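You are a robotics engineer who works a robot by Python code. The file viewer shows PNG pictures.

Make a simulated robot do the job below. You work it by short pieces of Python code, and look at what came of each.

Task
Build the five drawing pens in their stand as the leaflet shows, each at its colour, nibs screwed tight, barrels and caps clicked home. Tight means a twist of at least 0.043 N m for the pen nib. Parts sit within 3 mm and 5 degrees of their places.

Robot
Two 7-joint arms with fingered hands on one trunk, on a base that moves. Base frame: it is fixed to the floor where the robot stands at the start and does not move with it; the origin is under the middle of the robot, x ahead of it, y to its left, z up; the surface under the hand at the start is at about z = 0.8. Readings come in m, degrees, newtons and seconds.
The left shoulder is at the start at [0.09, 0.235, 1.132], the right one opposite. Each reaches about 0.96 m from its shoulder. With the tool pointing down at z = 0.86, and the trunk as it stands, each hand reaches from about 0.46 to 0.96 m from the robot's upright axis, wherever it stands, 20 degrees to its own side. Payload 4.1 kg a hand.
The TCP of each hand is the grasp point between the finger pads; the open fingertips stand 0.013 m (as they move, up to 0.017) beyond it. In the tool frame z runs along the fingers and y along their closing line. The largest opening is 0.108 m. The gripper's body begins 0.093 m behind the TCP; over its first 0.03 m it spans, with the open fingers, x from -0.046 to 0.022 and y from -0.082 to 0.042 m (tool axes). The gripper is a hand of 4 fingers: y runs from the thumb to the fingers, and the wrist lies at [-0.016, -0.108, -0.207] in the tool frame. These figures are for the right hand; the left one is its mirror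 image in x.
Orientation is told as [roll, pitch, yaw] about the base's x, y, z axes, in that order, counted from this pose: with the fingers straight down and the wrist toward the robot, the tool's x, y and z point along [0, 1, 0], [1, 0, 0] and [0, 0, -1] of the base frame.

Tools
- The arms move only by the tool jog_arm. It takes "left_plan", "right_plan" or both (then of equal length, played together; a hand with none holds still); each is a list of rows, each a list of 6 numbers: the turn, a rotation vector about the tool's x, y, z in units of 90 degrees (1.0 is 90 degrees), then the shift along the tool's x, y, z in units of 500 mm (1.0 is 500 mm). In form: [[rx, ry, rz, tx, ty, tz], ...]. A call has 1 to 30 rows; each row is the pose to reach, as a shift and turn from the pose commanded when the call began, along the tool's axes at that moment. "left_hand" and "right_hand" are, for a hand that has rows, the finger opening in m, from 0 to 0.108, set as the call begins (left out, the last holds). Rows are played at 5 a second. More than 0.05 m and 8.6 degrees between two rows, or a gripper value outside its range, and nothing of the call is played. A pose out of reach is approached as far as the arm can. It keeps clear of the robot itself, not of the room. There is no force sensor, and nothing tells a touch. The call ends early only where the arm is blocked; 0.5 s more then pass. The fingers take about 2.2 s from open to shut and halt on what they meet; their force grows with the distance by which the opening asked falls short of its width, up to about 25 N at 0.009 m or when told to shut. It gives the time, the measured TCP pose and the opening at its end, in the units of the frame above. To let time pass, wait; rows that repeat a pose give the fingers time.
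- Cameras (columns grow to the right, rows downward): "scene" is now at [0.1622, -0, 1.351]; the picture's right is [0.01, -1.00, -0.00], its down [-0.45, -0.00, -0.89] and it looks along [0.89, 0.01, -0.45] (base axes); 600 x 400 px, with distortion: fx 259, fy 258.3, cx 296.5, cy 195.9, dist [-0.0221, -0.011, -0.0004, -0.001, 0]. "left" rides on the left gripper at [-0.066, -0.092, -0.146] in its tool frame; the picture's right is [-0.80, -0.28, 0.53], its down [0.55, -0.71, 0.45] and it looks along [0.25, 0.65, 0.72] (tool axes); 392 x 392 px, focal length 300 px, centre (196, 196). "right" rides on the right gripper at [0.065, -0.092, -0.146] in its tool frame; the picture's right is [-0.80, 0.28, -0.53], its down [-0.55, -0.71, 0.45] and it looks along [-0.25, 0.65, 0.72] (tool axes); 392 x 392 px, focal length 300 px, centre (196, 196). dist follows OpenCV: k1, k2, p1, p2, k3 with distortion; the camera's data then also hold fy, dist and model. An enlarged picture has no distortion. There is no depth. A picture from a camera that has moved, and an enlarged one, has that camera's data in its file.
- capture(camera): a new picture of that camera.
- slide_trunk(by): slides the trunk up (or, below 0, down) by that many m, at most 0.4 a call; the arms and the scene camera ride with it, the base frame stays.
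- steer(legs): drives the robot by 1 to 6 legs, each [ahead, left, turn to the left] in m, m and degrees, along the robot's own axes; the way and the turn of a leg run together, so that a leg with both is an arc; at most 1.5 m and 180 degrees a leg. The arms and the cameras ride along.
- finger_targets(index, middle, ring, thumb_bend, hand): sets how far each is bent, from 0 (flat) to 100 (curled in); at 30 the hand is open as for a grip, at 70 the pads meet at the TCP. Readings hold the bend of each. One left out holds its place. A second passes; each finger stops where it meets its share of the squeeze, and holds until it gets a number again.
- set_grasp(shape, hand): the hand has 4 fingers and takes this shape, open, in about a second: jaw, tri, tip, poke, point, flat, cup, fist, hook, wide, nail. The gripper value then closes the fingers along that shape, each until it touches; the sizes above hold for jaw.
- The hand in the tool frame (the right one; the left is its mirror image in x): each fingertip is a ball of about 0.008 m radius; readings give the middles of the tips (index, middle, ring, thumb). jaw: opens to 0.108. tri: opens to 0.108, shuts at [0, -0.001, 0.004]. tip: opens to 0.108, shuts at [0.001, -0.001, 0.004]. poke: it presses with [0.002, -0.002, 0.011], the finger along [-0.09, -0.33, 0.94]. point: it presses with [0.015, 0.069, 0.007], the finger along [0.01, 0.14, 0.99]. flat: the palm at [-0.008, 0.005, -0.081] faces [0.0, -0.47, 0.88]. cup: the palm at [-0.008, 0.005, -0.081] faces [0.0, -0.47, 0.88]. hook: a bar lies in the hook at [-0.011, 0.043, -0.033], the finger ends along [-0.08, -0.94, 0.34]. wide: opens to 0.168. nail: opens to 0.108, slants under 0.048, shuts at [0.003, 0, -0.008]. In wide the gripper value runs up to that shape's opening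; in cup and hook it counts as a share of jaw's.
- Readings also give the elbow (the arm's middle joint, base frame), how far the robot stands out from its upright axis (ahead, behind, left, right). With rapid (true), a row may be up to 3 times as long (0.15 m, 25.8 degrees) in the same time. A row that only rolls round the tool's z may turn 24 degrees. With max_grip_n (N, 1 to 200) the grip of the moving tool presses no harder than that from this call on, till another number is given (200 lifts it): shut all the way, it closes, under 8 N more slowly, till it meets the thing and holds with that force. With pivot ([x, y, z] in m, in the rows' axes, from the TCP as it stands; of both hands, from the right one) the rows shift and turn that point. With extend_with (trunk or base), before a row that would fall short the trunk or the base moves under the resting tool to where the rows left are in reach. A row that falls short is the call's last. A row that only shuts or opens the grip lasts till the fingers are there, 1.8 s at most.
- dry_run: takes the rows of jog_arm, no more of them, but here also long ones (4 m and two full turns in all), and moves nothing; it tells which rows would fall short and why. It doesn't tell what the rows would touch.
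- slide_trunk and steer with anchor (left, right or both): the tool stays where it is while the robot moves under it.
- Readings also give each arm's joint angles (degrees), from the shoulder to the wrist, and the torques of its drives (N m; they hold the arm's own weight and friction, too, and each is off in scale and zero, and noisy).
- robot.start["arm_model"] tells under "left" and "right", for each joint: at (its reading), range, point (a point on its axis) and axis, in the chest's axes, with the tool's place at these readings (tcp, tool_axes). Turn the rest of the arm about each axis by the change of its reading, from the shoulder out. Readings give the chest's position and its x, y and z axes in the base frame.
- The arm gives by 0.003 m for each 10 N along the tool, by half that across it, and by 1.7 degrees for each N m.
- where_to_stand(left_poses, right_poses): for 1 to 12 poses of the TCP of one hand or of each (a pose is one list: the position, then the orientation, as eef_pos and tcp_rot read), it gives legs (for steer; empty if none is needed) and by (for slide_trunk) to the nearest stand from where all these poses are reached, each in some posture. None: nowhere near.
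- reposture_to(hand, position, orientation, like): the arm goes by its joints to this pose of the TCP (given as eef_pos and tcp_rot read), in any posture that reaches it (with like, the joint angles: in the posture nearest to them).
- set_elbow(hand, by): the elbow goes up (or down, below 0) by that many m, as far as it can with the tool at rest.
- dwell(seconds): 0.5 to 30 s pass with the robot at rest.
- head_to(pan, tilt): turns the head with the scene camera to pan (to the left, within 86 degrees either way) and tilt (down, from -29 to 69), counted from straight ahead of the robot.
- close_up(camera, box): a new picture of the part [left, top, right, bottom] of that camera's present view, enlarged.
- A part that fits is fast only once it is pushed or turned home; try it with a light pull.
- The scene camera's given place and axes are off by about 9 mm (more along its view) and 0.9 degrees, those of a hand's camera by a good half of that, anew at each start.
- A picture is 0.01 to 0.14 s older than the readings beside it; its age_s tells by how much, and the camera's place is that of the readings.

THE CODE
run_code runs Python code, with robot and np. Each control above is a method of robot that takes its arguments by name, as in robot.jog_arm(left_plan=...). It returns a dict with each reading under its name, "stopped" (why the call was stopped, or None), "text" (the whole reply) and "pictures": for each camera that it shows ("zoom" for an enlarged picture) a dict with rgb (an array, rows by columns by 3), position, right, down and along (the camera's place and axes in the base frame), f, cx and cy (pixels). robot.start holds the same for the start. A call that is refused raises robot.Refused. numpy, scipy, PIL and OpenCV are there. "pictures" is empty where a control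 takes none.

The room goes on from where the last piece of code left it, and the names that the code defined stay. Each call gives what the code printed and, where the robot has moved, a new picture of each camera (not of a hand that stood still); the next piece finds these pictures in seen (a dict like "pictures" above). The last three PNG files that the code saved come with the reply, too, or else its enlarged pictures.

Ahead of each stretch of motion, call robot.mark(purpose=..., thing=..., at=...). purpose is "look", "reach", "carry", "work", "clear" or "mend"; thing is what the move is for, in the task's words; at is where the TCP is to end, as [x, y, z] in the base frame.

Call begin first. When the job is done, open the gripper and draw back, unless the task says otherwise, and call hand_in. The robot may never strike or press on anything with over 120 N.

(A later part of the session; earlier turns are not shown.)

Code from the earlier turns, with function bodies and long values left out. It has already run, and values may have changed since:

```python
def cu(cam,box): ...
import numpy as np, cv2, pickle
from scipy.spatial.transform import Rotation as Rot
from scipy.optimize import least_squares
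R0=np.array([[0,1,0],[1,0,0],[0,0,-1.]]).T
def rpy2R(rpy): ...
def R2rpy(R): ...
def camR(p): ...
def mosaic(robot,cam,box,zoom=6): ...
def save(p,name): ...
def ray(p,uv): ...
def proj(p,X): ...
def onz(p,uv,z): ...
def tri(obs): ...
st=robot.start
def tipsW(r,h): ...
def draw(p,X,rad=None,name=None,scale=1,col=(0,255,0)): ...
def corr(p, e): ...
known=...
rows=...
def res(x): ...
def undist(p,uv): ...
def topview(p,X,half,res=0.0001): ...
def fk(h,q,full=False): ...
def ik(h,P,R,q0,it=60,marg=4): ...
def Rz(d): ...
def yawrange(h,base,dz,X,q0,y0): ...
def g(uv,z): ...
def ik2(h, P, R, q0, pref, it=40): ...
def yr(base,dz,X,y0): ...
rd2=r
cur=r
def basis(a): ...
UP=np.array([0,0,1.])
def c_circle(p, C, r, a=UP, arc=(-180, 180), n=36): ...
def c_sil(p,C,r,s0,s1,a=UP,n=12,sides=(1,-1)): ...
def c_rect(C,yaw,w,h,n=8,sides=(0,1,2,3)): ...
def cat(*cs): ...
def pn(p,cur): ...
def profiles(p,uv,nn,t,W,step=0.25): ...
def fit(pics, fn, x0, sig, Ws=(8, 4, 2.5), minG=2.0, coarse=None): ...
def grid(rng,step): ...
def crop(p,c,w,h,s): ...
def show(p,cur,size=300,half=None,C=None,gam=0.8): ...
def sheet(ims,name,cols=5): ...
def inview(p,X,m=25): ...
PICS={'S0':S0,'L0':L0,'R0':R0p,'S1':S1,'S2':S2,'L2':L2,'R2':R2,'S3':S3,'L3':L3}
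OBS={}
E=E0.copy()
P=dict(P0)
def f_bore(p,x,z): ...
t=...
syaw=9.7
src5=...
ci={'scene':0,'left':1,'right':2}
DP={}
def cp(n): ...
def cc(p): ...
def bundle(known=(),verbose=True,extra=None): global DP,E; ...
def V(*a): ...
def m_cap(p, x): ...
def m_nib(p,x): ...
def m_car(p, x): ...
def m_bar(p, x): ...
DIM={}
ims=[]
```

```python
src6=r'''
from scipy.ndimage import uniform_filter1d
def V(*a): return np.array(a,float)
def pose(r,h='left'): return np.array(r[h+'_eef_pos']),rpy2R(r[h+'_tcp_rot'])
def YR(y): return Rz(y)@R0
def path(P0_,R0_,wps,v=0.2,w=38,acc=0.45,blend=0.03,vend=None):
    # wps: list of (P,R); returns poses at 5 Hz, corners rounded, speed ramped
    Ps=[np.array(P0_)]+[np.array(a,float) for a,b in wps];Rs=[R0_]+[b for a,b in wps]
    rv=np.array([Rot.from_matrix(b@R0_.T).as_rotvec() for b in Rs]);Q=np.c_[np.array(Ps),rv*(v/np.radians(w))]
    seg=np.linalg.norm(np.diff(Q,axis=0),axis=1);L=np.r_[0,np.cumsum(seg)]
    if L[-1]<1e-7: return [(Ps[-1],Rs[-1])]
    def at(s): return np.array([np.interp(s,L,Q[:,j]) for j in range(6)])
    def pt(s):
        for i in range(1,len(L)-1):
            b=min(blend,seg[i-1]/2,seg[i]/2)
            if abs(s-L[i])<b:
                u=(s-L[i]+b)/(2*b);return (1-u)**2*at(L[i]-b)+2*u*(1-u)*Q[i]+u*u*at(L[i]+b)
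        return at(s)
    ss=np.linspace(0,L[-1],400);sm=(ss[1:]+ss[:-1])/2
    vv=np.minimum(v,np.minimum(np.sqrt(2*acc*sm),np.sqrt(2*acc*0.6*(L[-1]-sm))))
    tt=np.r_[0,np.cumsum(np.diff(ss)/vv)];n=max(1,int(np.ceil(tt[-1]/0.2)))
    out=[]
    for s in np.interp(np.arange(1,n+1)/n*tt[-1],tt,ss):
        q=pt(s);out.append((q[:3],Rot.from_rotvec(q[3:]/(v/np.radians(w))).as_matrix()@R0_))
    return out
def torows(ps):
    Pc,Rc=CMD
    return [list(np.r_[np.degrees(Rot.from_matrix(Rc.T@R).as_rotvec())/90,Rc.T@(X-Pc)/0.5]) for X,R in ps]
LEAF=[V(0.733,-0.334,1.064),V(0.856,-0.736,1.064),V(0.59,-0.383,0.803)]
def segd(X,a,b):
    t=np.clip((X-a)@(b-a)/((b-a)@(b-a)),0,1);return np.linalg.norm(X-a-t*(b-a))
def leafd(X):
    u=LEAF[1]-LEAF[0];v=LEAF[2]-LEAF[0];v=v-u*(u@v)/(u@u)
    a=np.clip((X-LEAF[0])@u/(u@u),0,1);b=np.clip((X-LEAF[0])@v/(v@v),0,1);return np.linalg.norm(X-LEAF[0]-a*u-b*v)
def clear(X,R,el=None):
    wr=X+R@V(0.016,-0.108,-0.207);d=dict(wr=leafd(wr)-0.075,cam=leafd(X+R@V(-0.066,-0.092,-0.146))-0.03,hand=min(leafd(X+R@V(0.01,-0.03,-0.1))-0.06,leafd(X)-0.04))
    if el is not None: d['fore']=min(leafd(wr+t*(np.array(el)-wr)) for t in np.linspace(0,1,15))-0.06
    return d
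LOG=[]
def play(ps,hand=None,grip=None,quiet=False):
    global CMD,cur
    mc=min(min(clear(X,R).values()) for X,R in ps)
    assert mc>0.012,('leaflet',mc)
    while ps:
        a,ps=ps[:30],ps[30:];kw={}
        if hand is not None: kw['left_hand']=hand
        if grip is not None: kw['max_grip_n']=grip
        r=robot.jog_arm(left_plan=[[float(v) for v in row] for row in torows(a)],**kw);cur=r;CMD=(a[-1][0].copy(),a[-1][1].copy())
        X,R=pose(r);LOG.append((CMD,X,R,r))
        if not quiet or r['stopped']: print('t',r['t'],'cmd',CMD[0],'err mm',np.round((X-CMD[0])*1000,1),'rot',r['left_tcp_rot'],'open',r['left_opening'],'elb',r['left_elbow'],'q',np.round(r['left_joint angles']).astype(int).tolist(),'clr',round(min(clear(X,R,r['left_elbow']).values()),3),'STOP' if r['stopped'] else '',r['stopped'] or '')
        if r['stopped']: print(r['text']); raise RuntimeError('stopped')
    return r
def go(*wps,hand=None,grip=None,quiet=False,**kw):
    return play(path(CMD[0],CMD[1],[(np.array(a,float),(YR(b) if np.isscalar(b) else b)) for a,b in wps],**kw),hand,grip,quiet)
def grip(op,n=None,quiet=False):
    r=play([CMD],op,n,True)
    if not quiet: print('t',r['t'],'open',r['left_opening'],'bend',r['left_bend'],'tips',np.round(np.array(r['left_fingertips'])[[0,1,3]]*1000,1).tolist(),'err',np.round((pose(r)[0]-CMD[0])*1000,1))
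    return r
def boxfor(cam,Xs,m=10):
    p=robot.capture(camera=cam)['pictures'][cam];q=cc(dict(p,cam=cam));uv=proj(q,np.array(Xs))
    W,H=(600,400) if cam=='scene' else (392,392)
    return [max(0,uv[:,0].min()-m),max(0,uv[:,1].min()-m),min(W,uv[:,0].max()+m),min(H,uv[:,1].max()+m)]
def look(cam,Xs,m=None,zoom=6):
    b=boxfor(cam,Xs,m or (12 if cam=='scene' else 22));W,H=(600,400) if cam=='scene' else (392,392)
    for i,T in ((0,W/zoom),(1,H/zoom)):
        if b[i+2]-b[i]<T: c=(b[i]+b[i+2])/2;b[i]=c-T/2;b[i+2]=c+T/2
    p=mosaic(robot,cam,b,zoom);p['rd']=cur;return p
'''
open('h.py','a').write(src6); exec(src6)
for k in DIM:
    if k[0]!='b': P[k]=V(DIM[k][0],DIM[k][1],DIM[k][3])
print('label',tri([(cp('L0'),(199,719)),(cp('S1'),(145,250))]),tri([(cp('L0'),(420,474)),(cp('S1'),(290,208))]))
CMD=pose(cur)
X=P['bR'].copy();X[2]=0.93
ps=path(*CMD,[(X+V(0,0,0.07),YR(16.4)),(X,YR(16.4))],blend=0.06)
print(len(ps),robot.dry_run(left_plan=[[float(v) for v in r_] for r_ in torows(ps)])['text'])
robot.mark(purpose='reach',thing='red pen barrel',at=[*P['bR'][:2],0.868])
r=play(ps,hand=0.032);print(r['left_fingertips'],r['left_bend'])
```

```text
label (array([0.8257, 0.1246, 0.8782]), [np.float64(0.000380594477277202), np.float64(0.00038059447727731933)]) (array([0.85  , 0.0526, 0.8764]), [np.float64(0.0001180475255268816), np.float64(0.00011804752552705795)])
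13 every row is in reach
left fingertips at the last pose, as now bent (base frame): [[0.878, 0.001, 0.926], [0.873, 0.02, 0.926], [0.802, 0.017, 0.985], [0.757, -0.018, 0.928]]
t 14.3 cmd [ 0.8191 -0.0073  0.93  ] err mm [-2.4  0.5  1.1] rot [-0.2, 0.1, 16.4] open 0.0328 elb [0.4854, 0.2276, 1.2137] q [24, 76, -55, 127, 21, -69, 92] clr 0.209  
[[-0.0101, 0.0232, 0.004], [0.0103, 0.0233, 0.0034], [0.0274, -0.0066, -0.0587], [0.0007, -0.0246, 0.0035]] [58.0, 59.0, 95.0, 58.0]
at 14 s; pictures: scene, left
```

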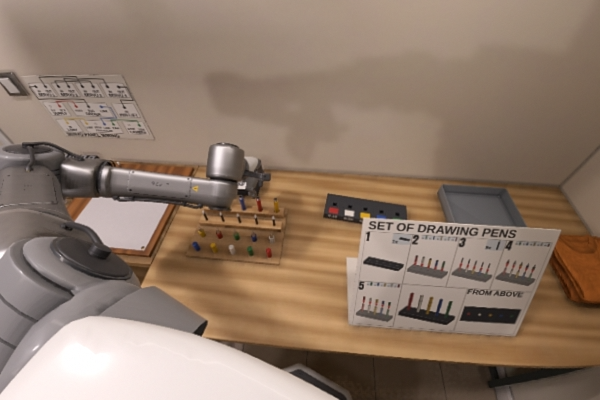

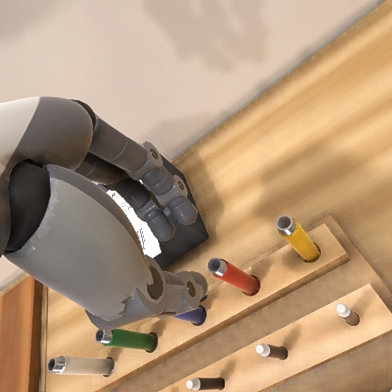

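```python
src7=r'''
def f_bore(p,x,z):
    C=V(x[0],x[1],z)
    return c_circle(p,C,x[2],n=30) if p['cam']=='scene' else cat(c_circle(p,C,x[2],n=30),c_circle(p,C,x[3],arc=(100,260),n=14))
def obs_bore(n,k,rng=0.004):
    p=cp(n);z=P[k][2];pc=crop(p,proj(p,P[k]),260,260,1)
    x,inf=fit([pc],lambda p,x:f_bore(p,x,z),[P[k][0],P[k][1],0.00425,0.0055],[0.004,0.004,0.0001,0.0001],Ws=(3,2,1.5),coarse=grid(rng,0.0003))
    OBS[n,k]=proj(p,V(x[0],x[1],z));print(n,k,np.round((x[:2]-P[k][:2])*1000,2),np.round(x[2:]*1000,2),inf['inl'],inf['med']);return show(pc,f_bore(pc,x,z),200)
def obs_stand(n,k,rng=0.003):
    p=cp(n);z=P[k][2];pc=crop(p,proj(p,P[k]),420,420,1);d=[0.013,0.013] if k[0]=='h' else [0.0223,0.0303]
    fn=lambda p,x:c_rect(V(x[0],x[1],z),x[2],x[3],x[4])
    x,inf=fit([pc],fn,[P[k][0],P[k][1],syaw]+d,[0.004,0.004,1,0.0005,0.0005],Ws=(4,2,1.5),coarse=grid(rng,0.0004),minG=1)
    OBS[n,k]=proj(p,V(x[0],x[1],z));print(n,k,np.round((x[:2]-P[k][:2])*1000,2),round(x[2],1),np.round(x[3:]*1000,2),inf['inl'],inf['med']);return show(pc,fn(pc,x),200,gam=0.6)
def tips(r=None):
    r=r or cur;X,R=pose(r);return X+np.array(r['left_fingertips'])@R.T
'''
open('h.py','a').write(src7); exec(src7)
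PICS['L4']=mosaic(robot,'left',[35,165,365,392]);PICS['L4']['rd']=cur
ims=[obs_bore('L4',k) for k in ('bW','bR','bY')]
bundle(known)
p=cp('L4');X,R=pose(cur);print('cam in tool',R.T@(PICS['L4']['position']-X))
for n,rd in (('L0',st),('L2',rd2)): X_,R_=pose(rd);print(R_.T@(PICS[n]['position']-X_))
print(P['bR'],R.T@(P['bR']-X))
im=draw(p,tips(),0.008);save(im[:, 500:1700],'a.png')
```

```text
L4 bW [-0.88  0.59] [4.3  5.54] 1.0 0.08
L4 bR [-0.89  1.09] [4.34 5.52] 1.0 0.11
L4 bY [-0.81  1.11] [4.34 5.56] 1.0 0.1
cost 17.5 n 352
[[  0.7087  -0.7106   0.2555   2.2753  -6.2385 -25.7053]
 [ -0.2275   0.1275   0.4807   7.4349   4.1293   0.8958]
 [ -0.4295   0.0547  -0.5184   0.1852   1.1735   9.3514]]
sd [[0.0956 0.0853 0.0675 1.2216 0.9569 1.0257]
 [0.111  0.1043 0.0825 1.2399 1.0766 1.1609]
 [0.1913 0.1721 0.1306 2.0046 2.1265 1.3021]]
L0 5 rms 0.11 max bW 0.2 [-0.03 -0.02 -0.  ] [-0.2  0.2 -0.1]
L2 5 rms 0.09 max bG 0.2 [ 0.01  0.04 -0.03] [ 0.2 -0.1 -0.1]
L3 7 rms 0.16 max hR 0.4 [-0.01 -0.03  0.03] [-0.2  0.1  0.1]
L4 3 rms 0.06 max bR 0.1 [0.03 0.01 0.02] [ 0.2 -0.3  0.1]
R0 8 rms 0.08 max hR 0.2 [ 0.06 -0.01 -0.  ] [-0.1 -0.3 -0.1]
R2 9 rms 0.11 max hR 0.2 [-0.08  0.01 -0.01] [0.1 0.3 0.1]
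S0 15 rms 0.09 max bY 0.3 [ 0.04 -0.01  0.04] [ 0.2 -0.1  0.5]
S1 15 rms 0.06 max bY 0.2 [-0.01 -0.    0.  ] [-0.   0.1 -0.1]
S2 15 rms 0.09 max bY 0.2 [-0.04  0.01  0.  ] [-0.1  0.2 -0.1]
S3 12 rms 0.08 max hR 0.2 [-0.01  0.   -0.02] [-0.1  0.  -0.2]
pt sd mm [1.17 0.87 1.51]
cam in tool [-0.0659 -0.0918 -0.1468]
[-0.0657 -0.0905 -0.1459]
[-0.0665 -0.091  -0.1464]
[ 0.8181 -0.0074  0.8928] [-0.0009  0.0013  0.0383]
at 14 s; pictures: a.png
```

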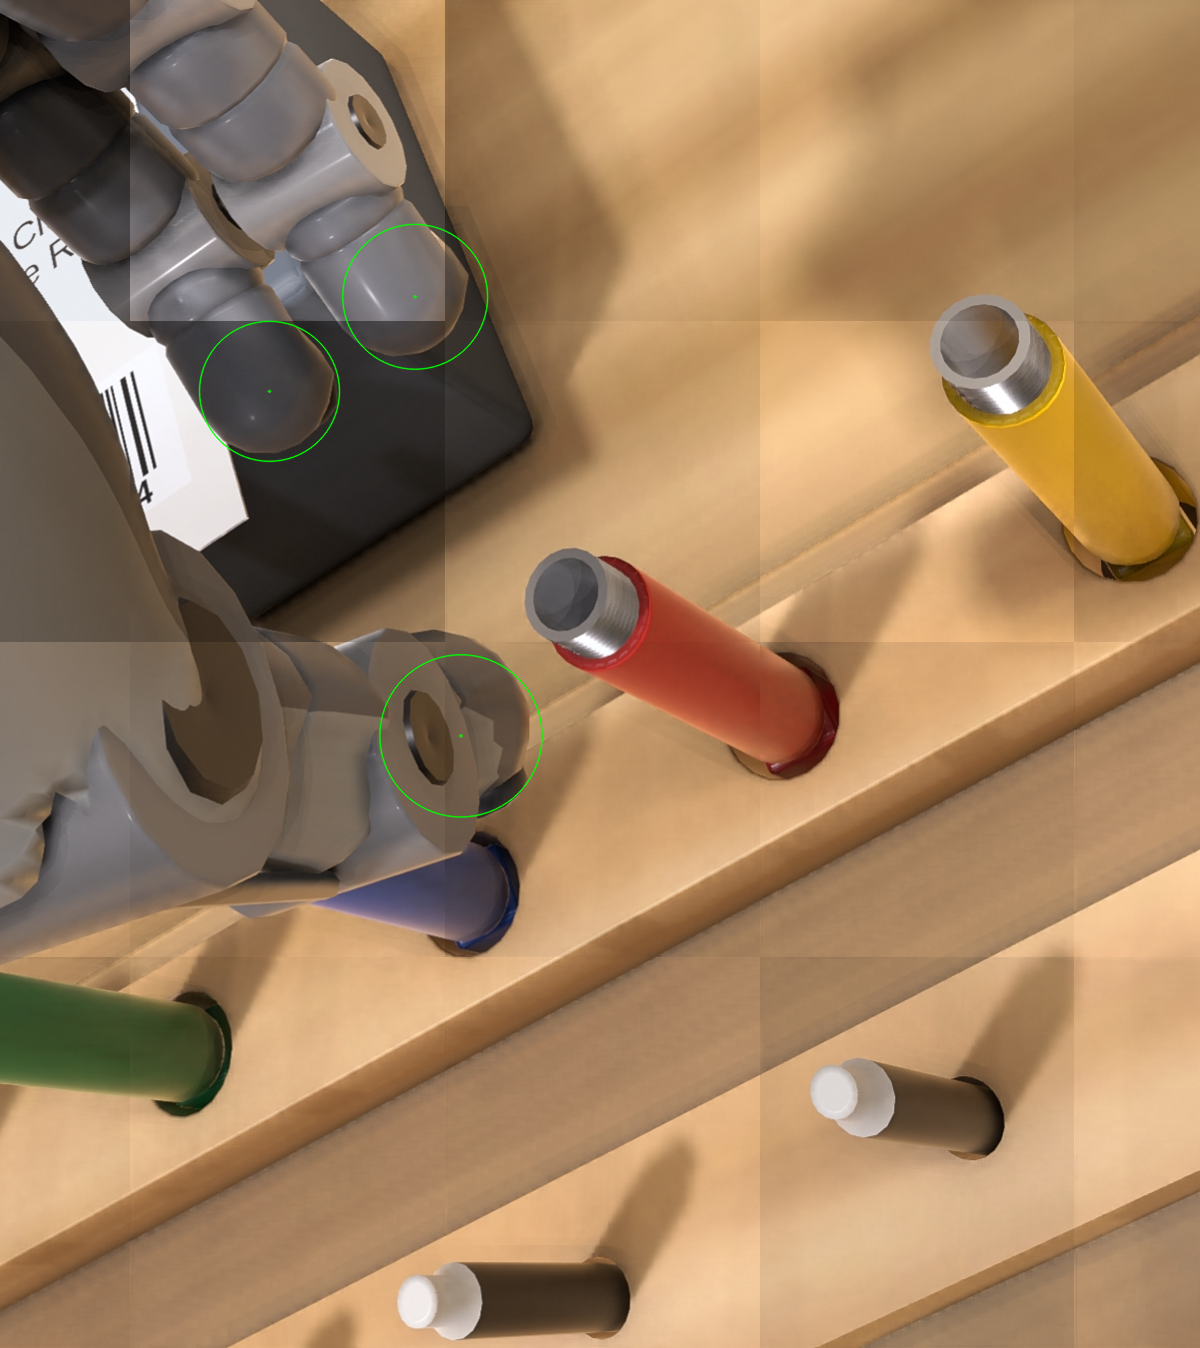

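```python
src8=r'''
MS=[]
def addM(p,rd):
    X,R=pose(rd);MS.append((R.T@(p['position']-X),R.T@camR(p)))
def mount():
    t=np.mean([m[0] for m in MS],0);R=Rot.from_matrix(np.array([m[1] for m in MS])).mean().as_matrix()
    e=E[1];return t+R@e[3:],R@Rot.from_rotvec(e[:3]).as_matrix()
def toolof(pc):
    t,Rm=mount();R=camR(pc)@Rm.T;return pc['position']-R@t,R
def lookL(Xs,m=22):
    p=look('left',Xs,m);addM(p,cur)
    # average the camera's given place with the TCP reading (independent noise)
    t=np.mean([m_[0] for m_ in MS],0);Rm=Rot.from_matrix(np.array([m_[1] for m_ in MS])).mean().as_matrix();X,R=pose(cur)
    Rc=Rot.from_matrix(np.array([camR(p),R@Rm])).mean().as_matrix()
    p['position']=(p['position']+X+R@t)/2;p['right'],p['down'],p['along']=Rc.T;p['cmd']=CMD
    return p
'''
open('h.py','a').write(src8); exec(src8)
for n,rd in (('L0',st),('L2',rd2),('L4',cur)): addM(PICS[n],rd)
addM(PICS['L3'],{'left_eef_pos': [0.8735, -0.2165, 1.2198], 'left_tcp_rot': [0.1, 0.0, -4.9]})
print([np.round(np.degrees(Rot.from_matrix(MS[0][1].T@m[1]).as_rotvec()),2) for m in MS])
Xt,Rt=toolof(cp('L4'));print(Xt,R2rpy(Rt),Rt.T@(P['bR']-Xt))
off=Xt-CMD[0];print('off',off)
tgt=P['bR']-YR(16.4)@V(0,0.001,0);tgt[2]=0.869
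r=go((tgt-off,16.4),v=0.1)
PICS['L5']=lookL([P['bR'],P['bY'],P['bR']-V(0,0,0.06),P['bY']-V(0,0,0.06),*tips()[[0,1,3]]])
ims=[obs_bore('L5',k) for k in ('bY',)]
p=cp('L5');save(draw(p,np.vstack([tips(),P['bR']]),0.008),'a.png')
S=look('scene',[P['bR'],P['bR']-V(0,0,0.06)]);save(draw(cc(S),tips(),0.008,scale=2),'b.png')
```

```text
[array([0., 0., 0.]), array([-0.14, -0.  ,  0.01]), array([-0.22, -0.15, -0.19]), array([-0.22, -0.06, -0.13])]
[ 0.8163 -0.0067  0.9317] [-0.1841  0.0711 16.5321] [-0.0011  0.0016  0.039 ]
off [-0.0028  0.0006  0.0017]
t 15.6 cmd [ 0.82   -0.0083  0.8673] err mm [-2.7  1.4 -0.2] rot [-0.1, 0.2, 16.4] open 0.0328 elb [0.4786, 0.2158, 1.1694] q [20, 70, -57, 120, 14, -66, 92] clr 0.214  
L5 bY [-0.4   0.17] [4.31 5.51] 1.0 0.1
at 16 s; pictures: scene, left, a.png, b.png
```

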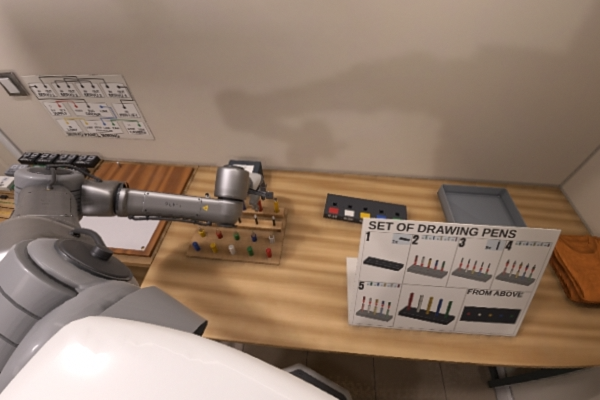

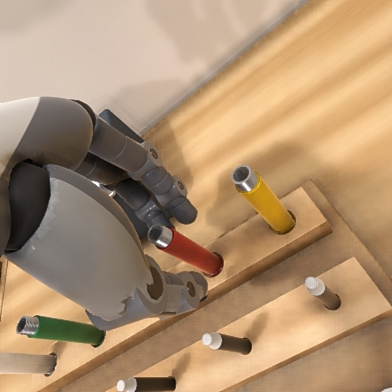

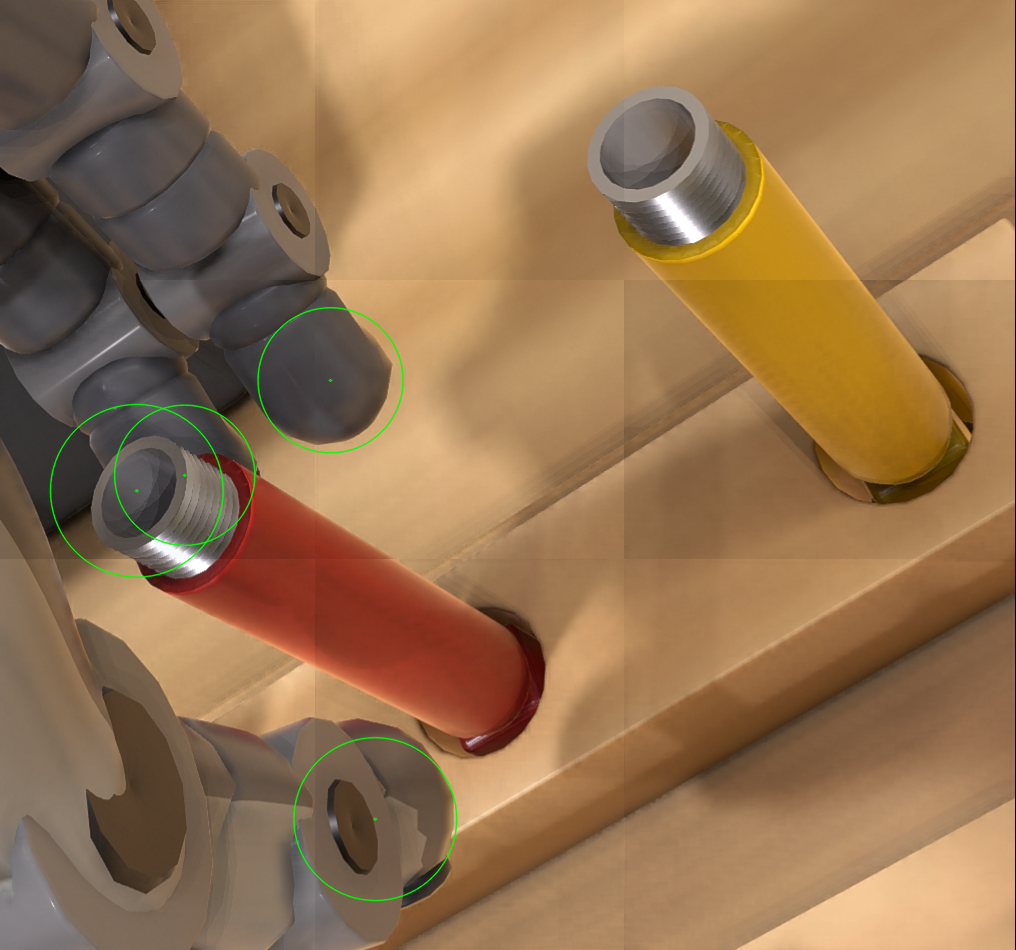

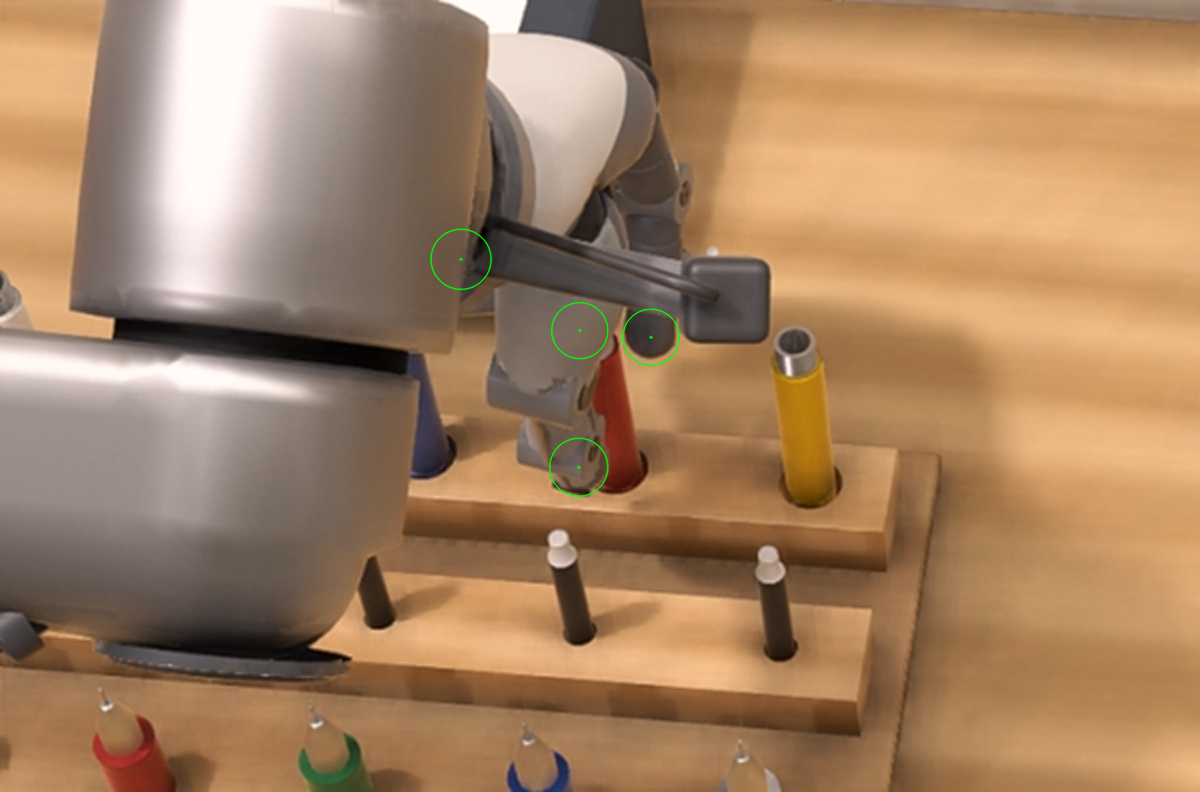

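```python
src9=r'''
def chest(r=None):
    r=r or cur;A=np.array(r['chest axes']);u,s,vt=np.linalg.svd(A);return np.array(r['chest position']),u@vt
def links(q,r=None):
    C,A=chest(r);p,R,pts,axs=fk('left',q,True)
    a,b=axs[4],axs[5];t=np.linalg.lstsq(np.c_[a,-b],pts[5]-pts[4],rcond=None)[0];F=pts[4]+t[0]*a;u=F-pts[5];u/=np.linalg.norm(u)
    L=[(pts[2],pts[3],0.06),(pts[3],pts[4],0.055),(pts[4],F,0.042),(F+0.012*u,pts[5]-0.005*u,0.05),(pts[5],p+R@V(0.012,-0.03,-0.1),0.055),(p+R@V(-0.066,-0.092,-0.15),p+R@V(0,-0.08,-0.15),0.025)]
    return [(C+A@a_,C+A@b_,r_) for a_,b_,r_ in L]
def armclear(q,r=None):
    return [min(leafd(a+t*(b-a)) for t in np.linspace(0,1,12))-rad for a,b,rad in links(q,r)]
def ikw(X,R,q0,pref=None,it=50):
    C,A=chest();return ik2('left',A.T@(X-C),A.T@R,q0,np.array(q0 if pref is None else pref),it)
'''
open('h.py','a').write(src9); exec(src9)
q=cur['left_joint angles'];print(q,cur['chest axes'],cur['chest position'])
C,A=chest();print('fk',C+A@fk('left',q)[0],cur['left_eef_pos'],C+A@fk('left',q,True)[2][3],cur['left_elbow'])
Z=cc(dict(cu('scene',[0,120,300,320]),cam='scene'));im=Z['rgb'].copy()
for a,b,rad in links(q):
    for t in np.linspace(0,1,4):
        X=a+t*(b-a);c=(X-Z['position'])@camR(Z);cv2.circle(im,tuple(int(v) for v in proj(Z,X)),int(rad/c[2]*Z['f']),(0,255,0),1)
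save(cv2.resize(im,None,fx=2,fy=2),'a.png')
qf=np.array(q);qf[4]-=180;qf[5]*=-1;qf[6]-=180
for nm,q0 in (('now',q),('flip',qf)):
  for k in ('hR','hY','hG'):
    X=P[k].copy();X[2]=0.88
    for y in (-100,-80,-60,-40,-20,10,40):
        qq,ok=ikw(X,YR(y),q0,it=70);print(nm,k,y,ok,np.round(qq).astype(int).tolist(),np.round(links(qq)[1][0],2),np.round(min(armclear(qq)),3))
```

```text
[19.7, 70.2, -57.0, 119.8, 14.0, -65.5, 92.1] [[0.9964, -0.0851, -0.0033], [0.0851, 0.9964, -0.0001], [0.0033, -0.0002, 1.0]] [0.2564, -0.3517, 1.3028]
fk [0.7498 0.0841 0.8731] [0.8173, -0.0069, 0.8671] [0.3808 0.2457 1.1701] [0.4786, 0.2158, 1.1694]
now hR -100 True [60, 25, -55, 60, 97, -73, -71] [ 0.65 -0.    1.15] 0.21
now hR -80 True [55, 30, -55, 74, 86, -61, -44] [0.63 0.04 1.14] 0.176
now hR -60 True [50, 33, -57, 84, 68, -53, -14] [0.61 0.06 1.12] 0.138
now hR -40 True [47, 33, -59, 90, 47, -53, 17] [0.59 0.06 1.1 ] 0.104
now hR -20 True [46, 31, -61, 92, 30, -60, 45] [0.59 0.05 1.09] 0.076
now hR 10 True [47, 26, -64, 90, 18, -77, 77] [0.6  0.02 1.08] 0.033
now hR 40 True [52, 20, -69, 83, 20, -94, 105] [ 0.63 -0.02  1.1 ] 0.007
now hY -100 True [66, 11, -55, 45, 95, -71, -71] [ 0.68 -0.1   1.17] 0.151
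now hY -80 True [60, 18, -57, 64, 82, -58, -41] [ 0.66 -0.05  1.14] 0.133
now hY -60 True [55, 21, -60, 75, 63, -52, -9] [ 0.64 -0.02  1.12] 0.082
now hY -40 True [52, 20, -62, 80, 42, -54, 22] [ 0.63 -0.02  1.1 ] 0.042
now hY -20 True [51, 18, -64, 81, 27, -61, 49] [ 0.62 -0.03  1.09] 0.015
now hY 10 True [53, 13, -67, 77, 17, -78, 80] [ 0.63 -0.07  1.09] -0.003
now hY 40 True [58, 6, -70, 67, 21, -93, 106] [ 0.64 -0.13  1.11] -0.007
now hG -100 False [76, -9, -48, 13, 93, -69, -82] [ 0.67 -0.25  1.21] 0.073
now hG -80 True [69, 2, -59, 41, 87, -55, -46] [ 0.67 -0.17  1.17] 0.085
now hG -60 True [62, 7, -63, 58, 64, -49, -8] [ 0.66 -0.13  1.14] 0.058
now hG -40 True [59, 7, -65, 64, 42, -51, 25] [ 0.65 -0.12  1.12] 0.025
now hG -20 True [58, 5, -67, 65, 28, -58, 52] [ 0.64 -0.13  1.11] 0.0
now hG 10 True [61, -1, -71, 57, 21, -73, 83] [ 0.64 -0.18  1.12] -0.025
now hG 40 True [70, -12, -80, 37, 35, -82, 108] [ 0.64 -0.26  1.16] -0.022
flip hR -100 False [74, 0, -62, 7, -61, 82, -167] [ 0.68 -0.19  1.2 ] 0.126
flip hR -80 False [62, 18, -50, 23, -79, 66, -167] [ 0.67 -0.05  1.16] 0.248
flip hR -60 False [55, 31, -56, 55, -89, 50, -167] [0.63 0.04 1.14] 0.175
flip hR -40 False [68, 39, -87, 69, -93, 29, -167] [0.65 0.07 1.23] 0.115
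flip hR -20 True [65, 38, -77, 76, -126, 43, -141] [0.65 0.07 1.21] 0.095
flip hR 10 True [67, 33, -76, 79, -141, 65, -103] [0.66 0.03 1.2 ] 0.081
flip hR 40 True [73, 25, -83, 71, -136, 80, -76] [ 0.68 -0.03  1.22] 0.063
flip hY -100 False [81, -17, -83, 7, -52, 91, -167] [ 0.64 -0.3   1.21] -0.033
flip hY -80 False [69, 6, -65, 12, -67, 60, -167] [ 0.68 -0.14  1.18] 0.161
flip hY -60 False [61, 20, -62, 46, -90, 47, -167] [ 0.66 -0.04  1.15] 0.145
flip hY -40 False [72, 26, -88, 60, -97, 31, -167] [ 0.68 -0.02  1.22] 0.084
flip hY -20 True [69, 24, -78, 66, -128, 46, -137] [ 0.68 -0.02  1.2 ] 0.076
flip hY 10 True [73, 19, -81, 66, -138, 65, -100] [ 0.69 -0.07  1.21] 0.05
flip hY 40 True [77, 9, -85, 53, -133, 79, -77] [ 0.69 -0.13  1.22] 0.05
flip hG -100 False [79, -12, -142, 7, 22, 69, -167] [ 0.65 -0.25  1.18] 0.06
flip hG -80 False [80, -16, -91, 7, -51, 70, -167] [ 0.64 -0.29  1.2 ] 0.023
flip hG -60 False [68, 2, -60, 22, -87, 45, -167] [ 0.67 -0.16  1.17] 0.114
flip hG -40 False [74, 10, -84, 42, -97, 34, -167] [ 0.69 -0.12  1.2 ] 0.072
flip hG -20 True [74, 9, -79, 48, -124, 44, -139] [ 0.69 -0.13  1.2 ] 0.064
flip hG 10 True [78, 2, -83, 43, -133, 61, -104] [ 0.68 -0.19  1.22] 0.038
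flip hG 40 True [81, -14, -80, 15, -132, 71, -89] [ 0.65 -0.29  1.22] 0.037
at 16 s; pictures: a.png
```

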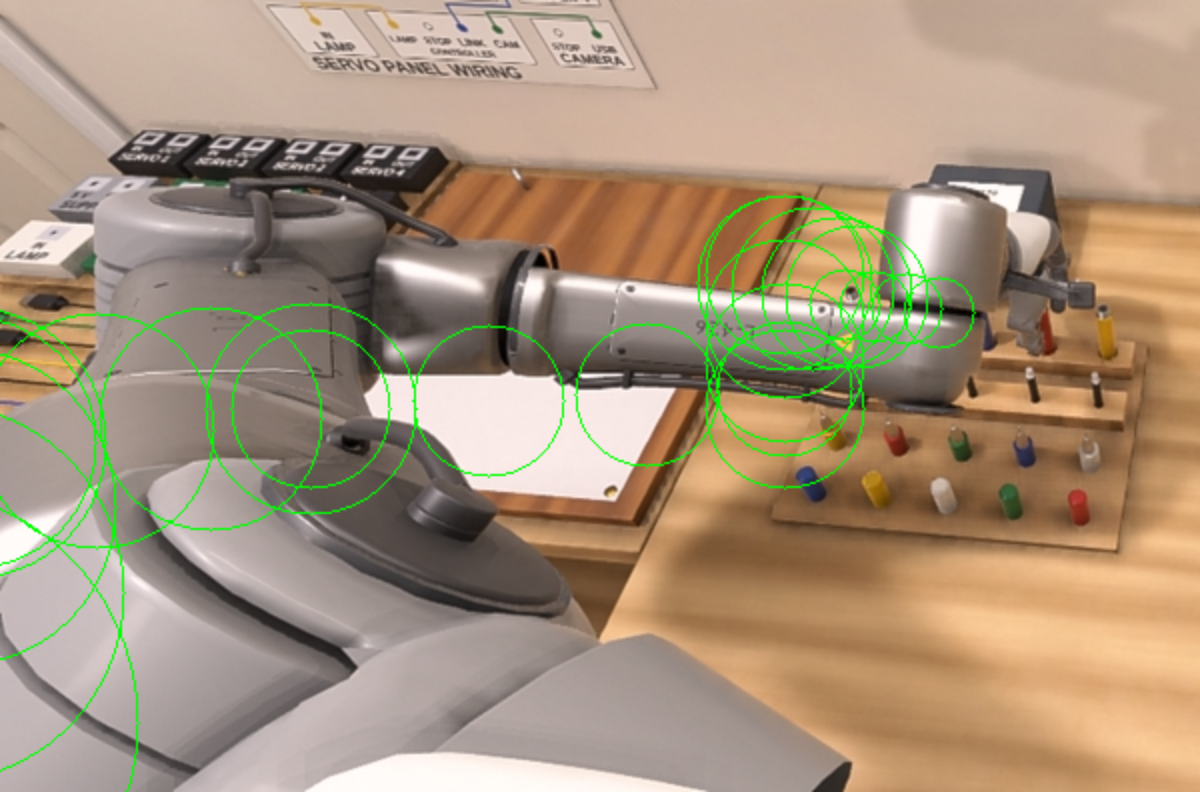

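```python
t=open('h.py').read().replace("return np.array(r['chest position']),u@vt","return np.array(r['chest position']),(u@vt).T");open('h.py','w').write(t)
exec(src9.replace("return np.array(r['chest position']),u@vt","return np.array(r['chest position']),(u@vt).T"))
C,A=chest();print('fk',C+A@fk('left',q)[0],cur['left_eef_pos'],C+A@fk('left',q,True)[2][3],cur['left_elbow'])
im=Z['rgb'].copy()
for a,b,rad in links(q):
    for t in np.linspace(0,1,4):
        X=a+t*(b-a);c=(X-Z['position'])@camR(Z);cv2.circle(im,tuple(int(v) for v in proj(Z,X)),int(rad/c[2]*Z['f']),(0,255,0),1)
save(cv2.resize(im,None,fx=2,fy=2),'a.png')
for nm,q0 in (('low',q),('high',np.array(q)+[10,10,-20,0,25,0,0])):
  for k in ('hR','hY','hG'):
    X=P[k].copy();X[2]=0.88
    for y in (-140,-120,-100,-80,-60,-40,-20,10,40):
        qq,ok=ikw(X,YR(y),q0,it=70);print(nm,k,y,ok,np.round(qq).astype(int).tolist(),np.round(links(qq)[1][0],2),np.round(min(armclear(qq)),3))
```

```text
fk [ 0.8137 -0.0056  0.8696] [0.8173, -0.0069, 0.8671] [0.4794 0.216  1.169 ] [0.4786, 0.2158, 1.1694]
low hR -140 True [65, 25, -72, 20, -66, 94, 47] [ 0.72 -0.09  1.18] 0.212
low hR -120 True [58, 35, -55, 63, 103, -81, -86] [ 0.7  -0.01  1.17] 0.215
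low hR -100 True [52, 40, -52, 75, 97, -69, -64] [0.67 0.03 1.15] 0.206
low hR -80 True [47, 44, -53, 86, 86, -57, -38] [0.65 0.07 1.14] 0.174
low hR -60 True [43, 46, -55, 95, 66, -49, -7] [0.63 0.08 1.13] 0.138
low hR -40 True [41, 46, -57, 99, 44, -51, 25] [0.61 0.09 1.11] 0.11
low hR -20 True [40, 44, -59, 101, 28, -60, 52] [0.61 0.08 1.1 ] 0.084
low hR 10 True [42, 39, -62, 100, 18, -79, 83] [0.63 0.04 1.09] 0.039
low hR 40 True [49, 34, -69, 94, 24, -97, 112] [0.66 0.   1.11] 0.007
low hY -140 False [74, 6, -49, 14, 92, -95, -118] [ 0.72 -0.22  1.21] 0.109
low hY -120 True [64, 21, -55, 49, 100, -80, -86] [ 0.72 -0.11  1.17] 0.163
low hY -100 True [58, 28, -54, 66, 93, -67, -60] [ 0.7  -0.05  1.15] 0.166
low hY -80 True [53, 33, -55, 79, 80, -56, -32] [ 0.68 -0.01  1.13] 0.126
low hY -60 True [49, 34, -57, 87, 60, -51, -1] [0.66 0.   1.11] 0.079
low hY -40 True [47, 34, -59, 91, 39, -54, 30] [0.65 0.   1.1 ] 0.043
low hY -20 True [46, 31, -61, 92, 25, -64, 55] [ 0.65 -0.01  1.09] 0.017
low hY 10 True [49, 26, -65, 89, 17, -82, 85] [ 0.66 -0.05  1.09] -0.003
low hY 40 True [55, 20, -70, 80, 24, -98, 113] [ 0.68 -0.1   1.11] -0.007
low hG -140 False [73, 2, -49, 23, 91, -90, -107] [ 0.71 -0.24  1.2 ] 0.081
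low hG -120 False [74, 1, -46, 16, 92, -81, -96] [ 0.71 -0.26  1.21] 0.082
low hG -100 True [66, 13, -55, 45, 93, -66, -64] [ 0.71 -0.17  1.17] 0.103
low hG -80 True [60, 19, -57, 64, 78, -55, -32] [ 0.7  -0.11  1.14] 0.098
low hG -60 True [55, 21, -60, 73, 57, -51, 1] [ 0.69 -0.09  1.12] 0.063
low hG -40 True [53, 20, -62, 77, 37, -54, 32] [ 0.68 -0.09  1.1 ] 0.027
low hG -20 True [53, 18, -64, 77, 24, -63, 57] [ 0.67 -0.11  1.09] 0.004
low hG 10 True [55, 12, -67, 71, 18, -80, 86] [ 0.68 -0.15  1.1 ] -0.014
low hG 40 True [61, 3, -69, 57, 25, -93, 111] [ 0.68 -0.22  1.12] -0.018
high hR -140 True [67, 30, -68, 49, 112, -89, -109] [ 0.72 -0.06  1.2 ] 0.215
high hR -120 True [62, 37, -63, 62, 111, -77, -88] [ 0.7  -0.01  1.19] 0.215
high hR -100 True [57, 43, -63, 75, 106, -62, -66] [0.68 0.04 1.18] 0.207
high hR -80 True [55, 48, -66, 86, 94, -47, -38] [0.66 0.07 1.18] 0.174
high hR -60 True [52, 51, -69, 95, 70, -39, -1] [0.65 0.09 1.18] 0.14
high hR -40 True [49, 51, -71, 99, 44, -42, 35] [0.64 0.1  1.16] 0.12
high hR -20 True [48, 49, -73, 101, 29, -53, 63] [0.64 0.09 1.15] 0.095
high hR 10 True [50, 44, -75, 101, 23, -75, 93] [0.65 0.06 1.14] 0.05
high hR 40 True [56, 37, -79, 96, 31, -93, 120] [0.68 0.01 1.15] 0.01
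high hY -140 False [70, 10, -50, 26, 94, -95, -112] [ 0.72 -0.19  1.19] 0.12
high hY -120 True [67, 23, -63, 48, 109, -77, -87] [ 0.72 -0.1   1.19] 0.172
high hY -100 True [62, 31, -64, 66, 103, -61, -62] [ 0.71 -0.04  1.18] 0.173
high hY -80 True [59, 36, -68, 79, 88, -47, -31] [ 0.7  -0.    1.17] 0.125
high hY -60 True [56, 39, -71, 88, 64, -42, 6] [0.68 0.02 1.16] 0.079
high hY -40 True [54, 38, -73, 91, 41, -47, 40] [0.68 0.02 1.15] 0.049
high hY -20 True [54, 36, -74, 93, 28, -58, 65] [0.68 0.   1.13] 0.023
high hY 10 True [56, 30, -76, 90, 24, -78, 94] [ 0.69 -0.04  1.13] -0.002
high hY 40 True [62, 23, -80, 82, 34, -94, 121] [ 0.71 -0.09  1.15] -0.009
high hG -140 False [77, -2, -48, 11, 91, -90, -114] [ 0.7  -0.28  1.22] 0.082
high hG -120 False [71, 5, -47, 27, 92, -80, -90] [ 0.71 -0.23  1.19] 0.084
high hG -100 True [69, 15, -64, 45, 103, -62, -65] [ 0.72 -0.16  1.18] 0.116
high hG -80 True [65, 22, -69, 64, 88, -47, -30] [ 0.72 -0.1   1.17] 0.11
high hG -60 True [62, 25, -72, 74, 63, -43, 8] [ 0.71 -0.08  1.15] 0.061
high hG -40 True [59, 24, -74, 78, 41, -48, 41] [ 0.7  -0.08  1.14] 0.029
high hG -20 True [59, 22, -75, 79, 30, -59, 66] [ 0.7  -0.09  1.13] 0.008
high hG 10 True [62, 15, -77, 73, 27, -77, 94] [ 0.7  -0.14  1.13] -0.013
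high hG 40 True [67, 7, -80, 60, 36, -90, 117] [ 0.7  -0.21  1.15] -0.019
at 16 s; pictures: a.png
```

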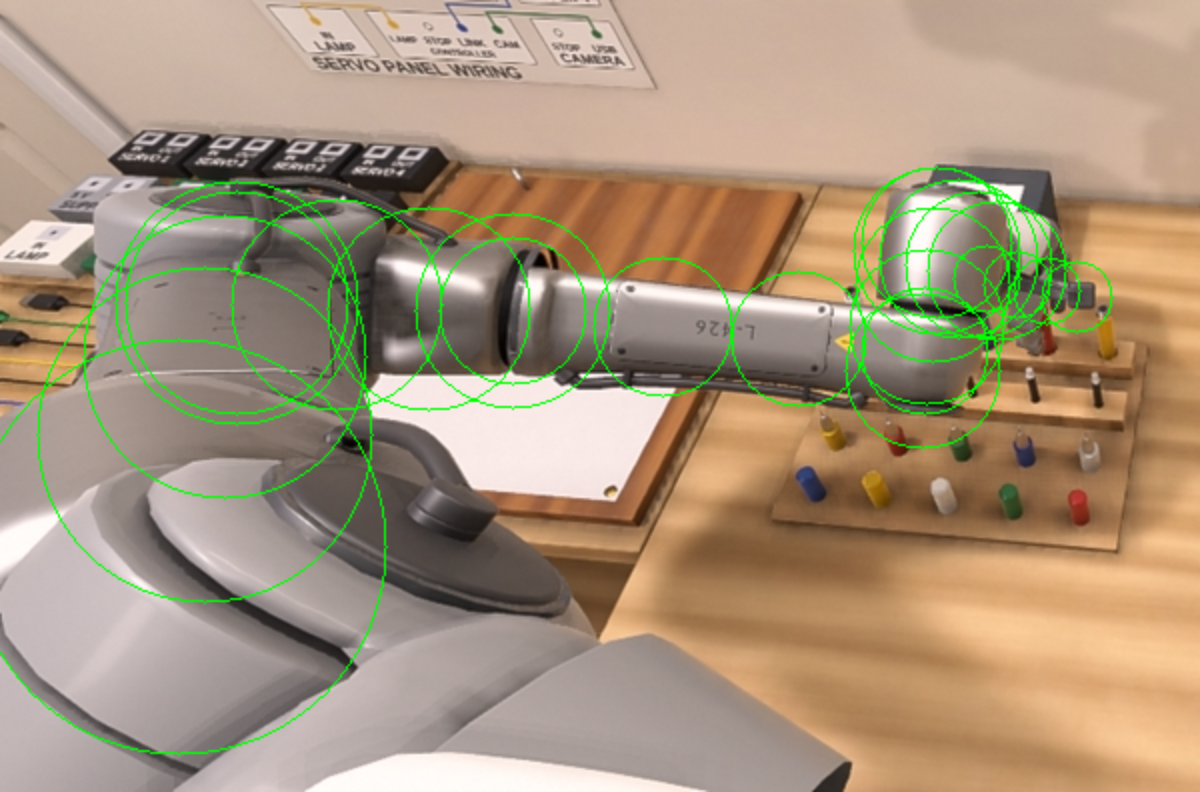

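```python
obs_bore('L5','bR');bundle(known,False)
Xt,Rt=toolof(cp('L5'));print('barrel top in tool',Rt.T@(P['bR']-Xt),Xt,R2rpy(Rt))
r=grip(0.0,15)
pg=lookL([P['bR'],P['bY'],P['bR']-V(0,0,0.06),*tips()[[0,1,3]]]);p=cc(pg)
def m_bar2(p,x,L=0.052):
    # top centre x,y,z; tilt ax,ay (rad)
    C=V(*x[:3]);a=V(x[3],x[4],1);a/=np.linalg.norm(a)
    return cat(c_circle(p,C,0.00428,a,n=24),c_circle(p,C,0.0055,a,arc=(90,270),n=12),c_sil(p,C,0.00675,-L,-0.011,a,n=16))
x,inf=fit([p],m_bar2,[*P['bR'],0,0],[.003,.003,.0005,.05,.05],coarse=grid(0.004,0.0004))
print(x[:3]-P['bR'],np.degrees(x[3:]),inf['inl'],inf['med'])
save(np.hstack([show(p,m_bar2(p,x),700),show(p,m_bar2(p,x),700,half=0.05)]),'a.png')
```

```text
L5 bR [-0.23 -0.2 ] [4.31 5.52] 1.0 0.14
barrel top in tool [-0.0006  0.0014 -0.0255] [ 0.8167 -0.0073  0.8672] [-0.1311  0.1527 16.4569]
t 17.3 open 0.0066 bend [67.0, 68.0, 95.0, 66.0] tips [[-10.1, 10.0, 4.8], [10.6, 10.2, 3.5], [-0.9, -15.5, 3.5]] err [-3.8  1.2  0.5]
[-0.0039 -0.0061  0.0024] [-0.3218 -2.2561] 0.76 0.28
at 17 s; pictures: scene, left, a.png
```

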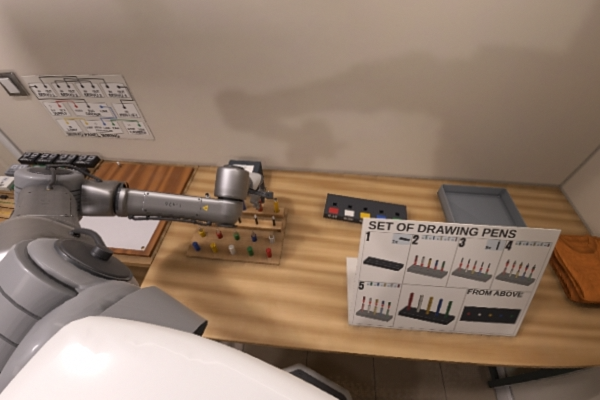

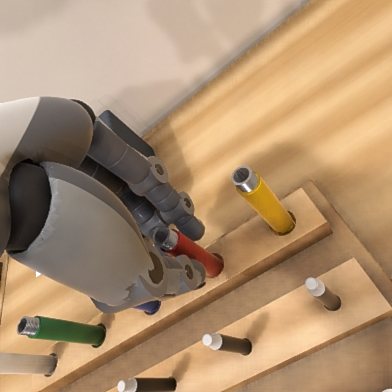

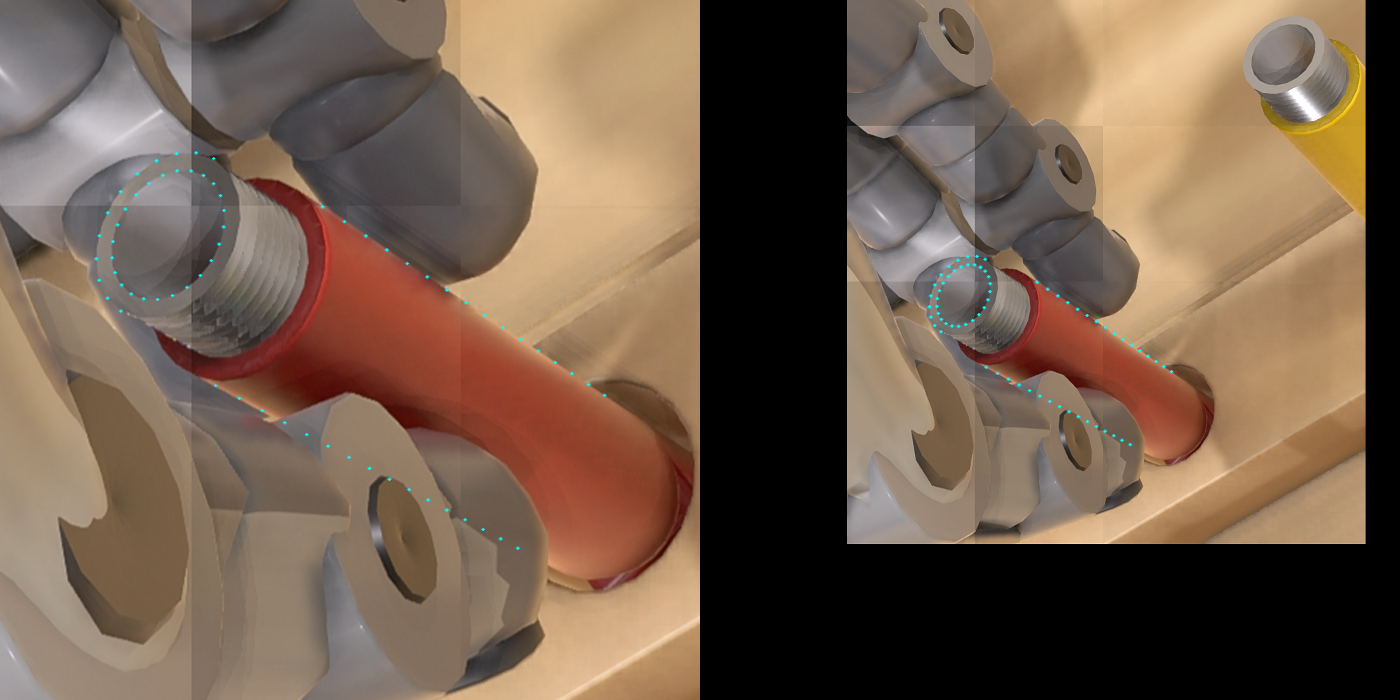

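```python
off=V(-0.003,0.001,0.0003)
robot.mark(purpose='carry',thing='red pen barrel',at=[*P['hR'][:2],0.875])
X0_=CMD[0].copy()
hov=P['hR'].copy();hov[2]=0.903
r=go((X0_+V(0,0,0.105),16.4),(V(0.915,-0.19,0.965),-70),(hov-off,-80.2),blend=0.035)
print(r['left_fingertips'],min(armclear(r['left_joint angles'])))
Xn=pose(r)[0]
pl=lookL([Xn+V(0,0,0.03),P['hR'],P['hW'],P['pR'],P['pW'],Xn-V(0,0,0.06)],28)
ps_=look('scene',[Xn+V(0,0,0.06),P['hR'],P['hW'],P['pR'],P['pW']],18)
save(pl,'a.png');save(cv2.resize(ps_['rgb'],None,fx=2,fy=2,interpolation=cv2.INTER_CUBIC),'b.png')
```

```text
t 22.1 cmd [ 0.9359 -0.2329  0.9027] err mm [-0.9 -2.3  0.6] rot [0.0, -0.2, -80.1] open 0.0044 elb [0.6678, 0.0784, 1.2109] q [58, 51, -70, 90, 97, -45, -36] clr 0.186  
[[-0.0101, 0.01, 0.0048], [0.0101, 0.0024, 0.0004], [0.0267, -0.005, -0.0716], [-0.0012, -0.01, 0.0022]] 0.17801497688546747
at 22 s; pictures: scene, left, a.png, b.png
```

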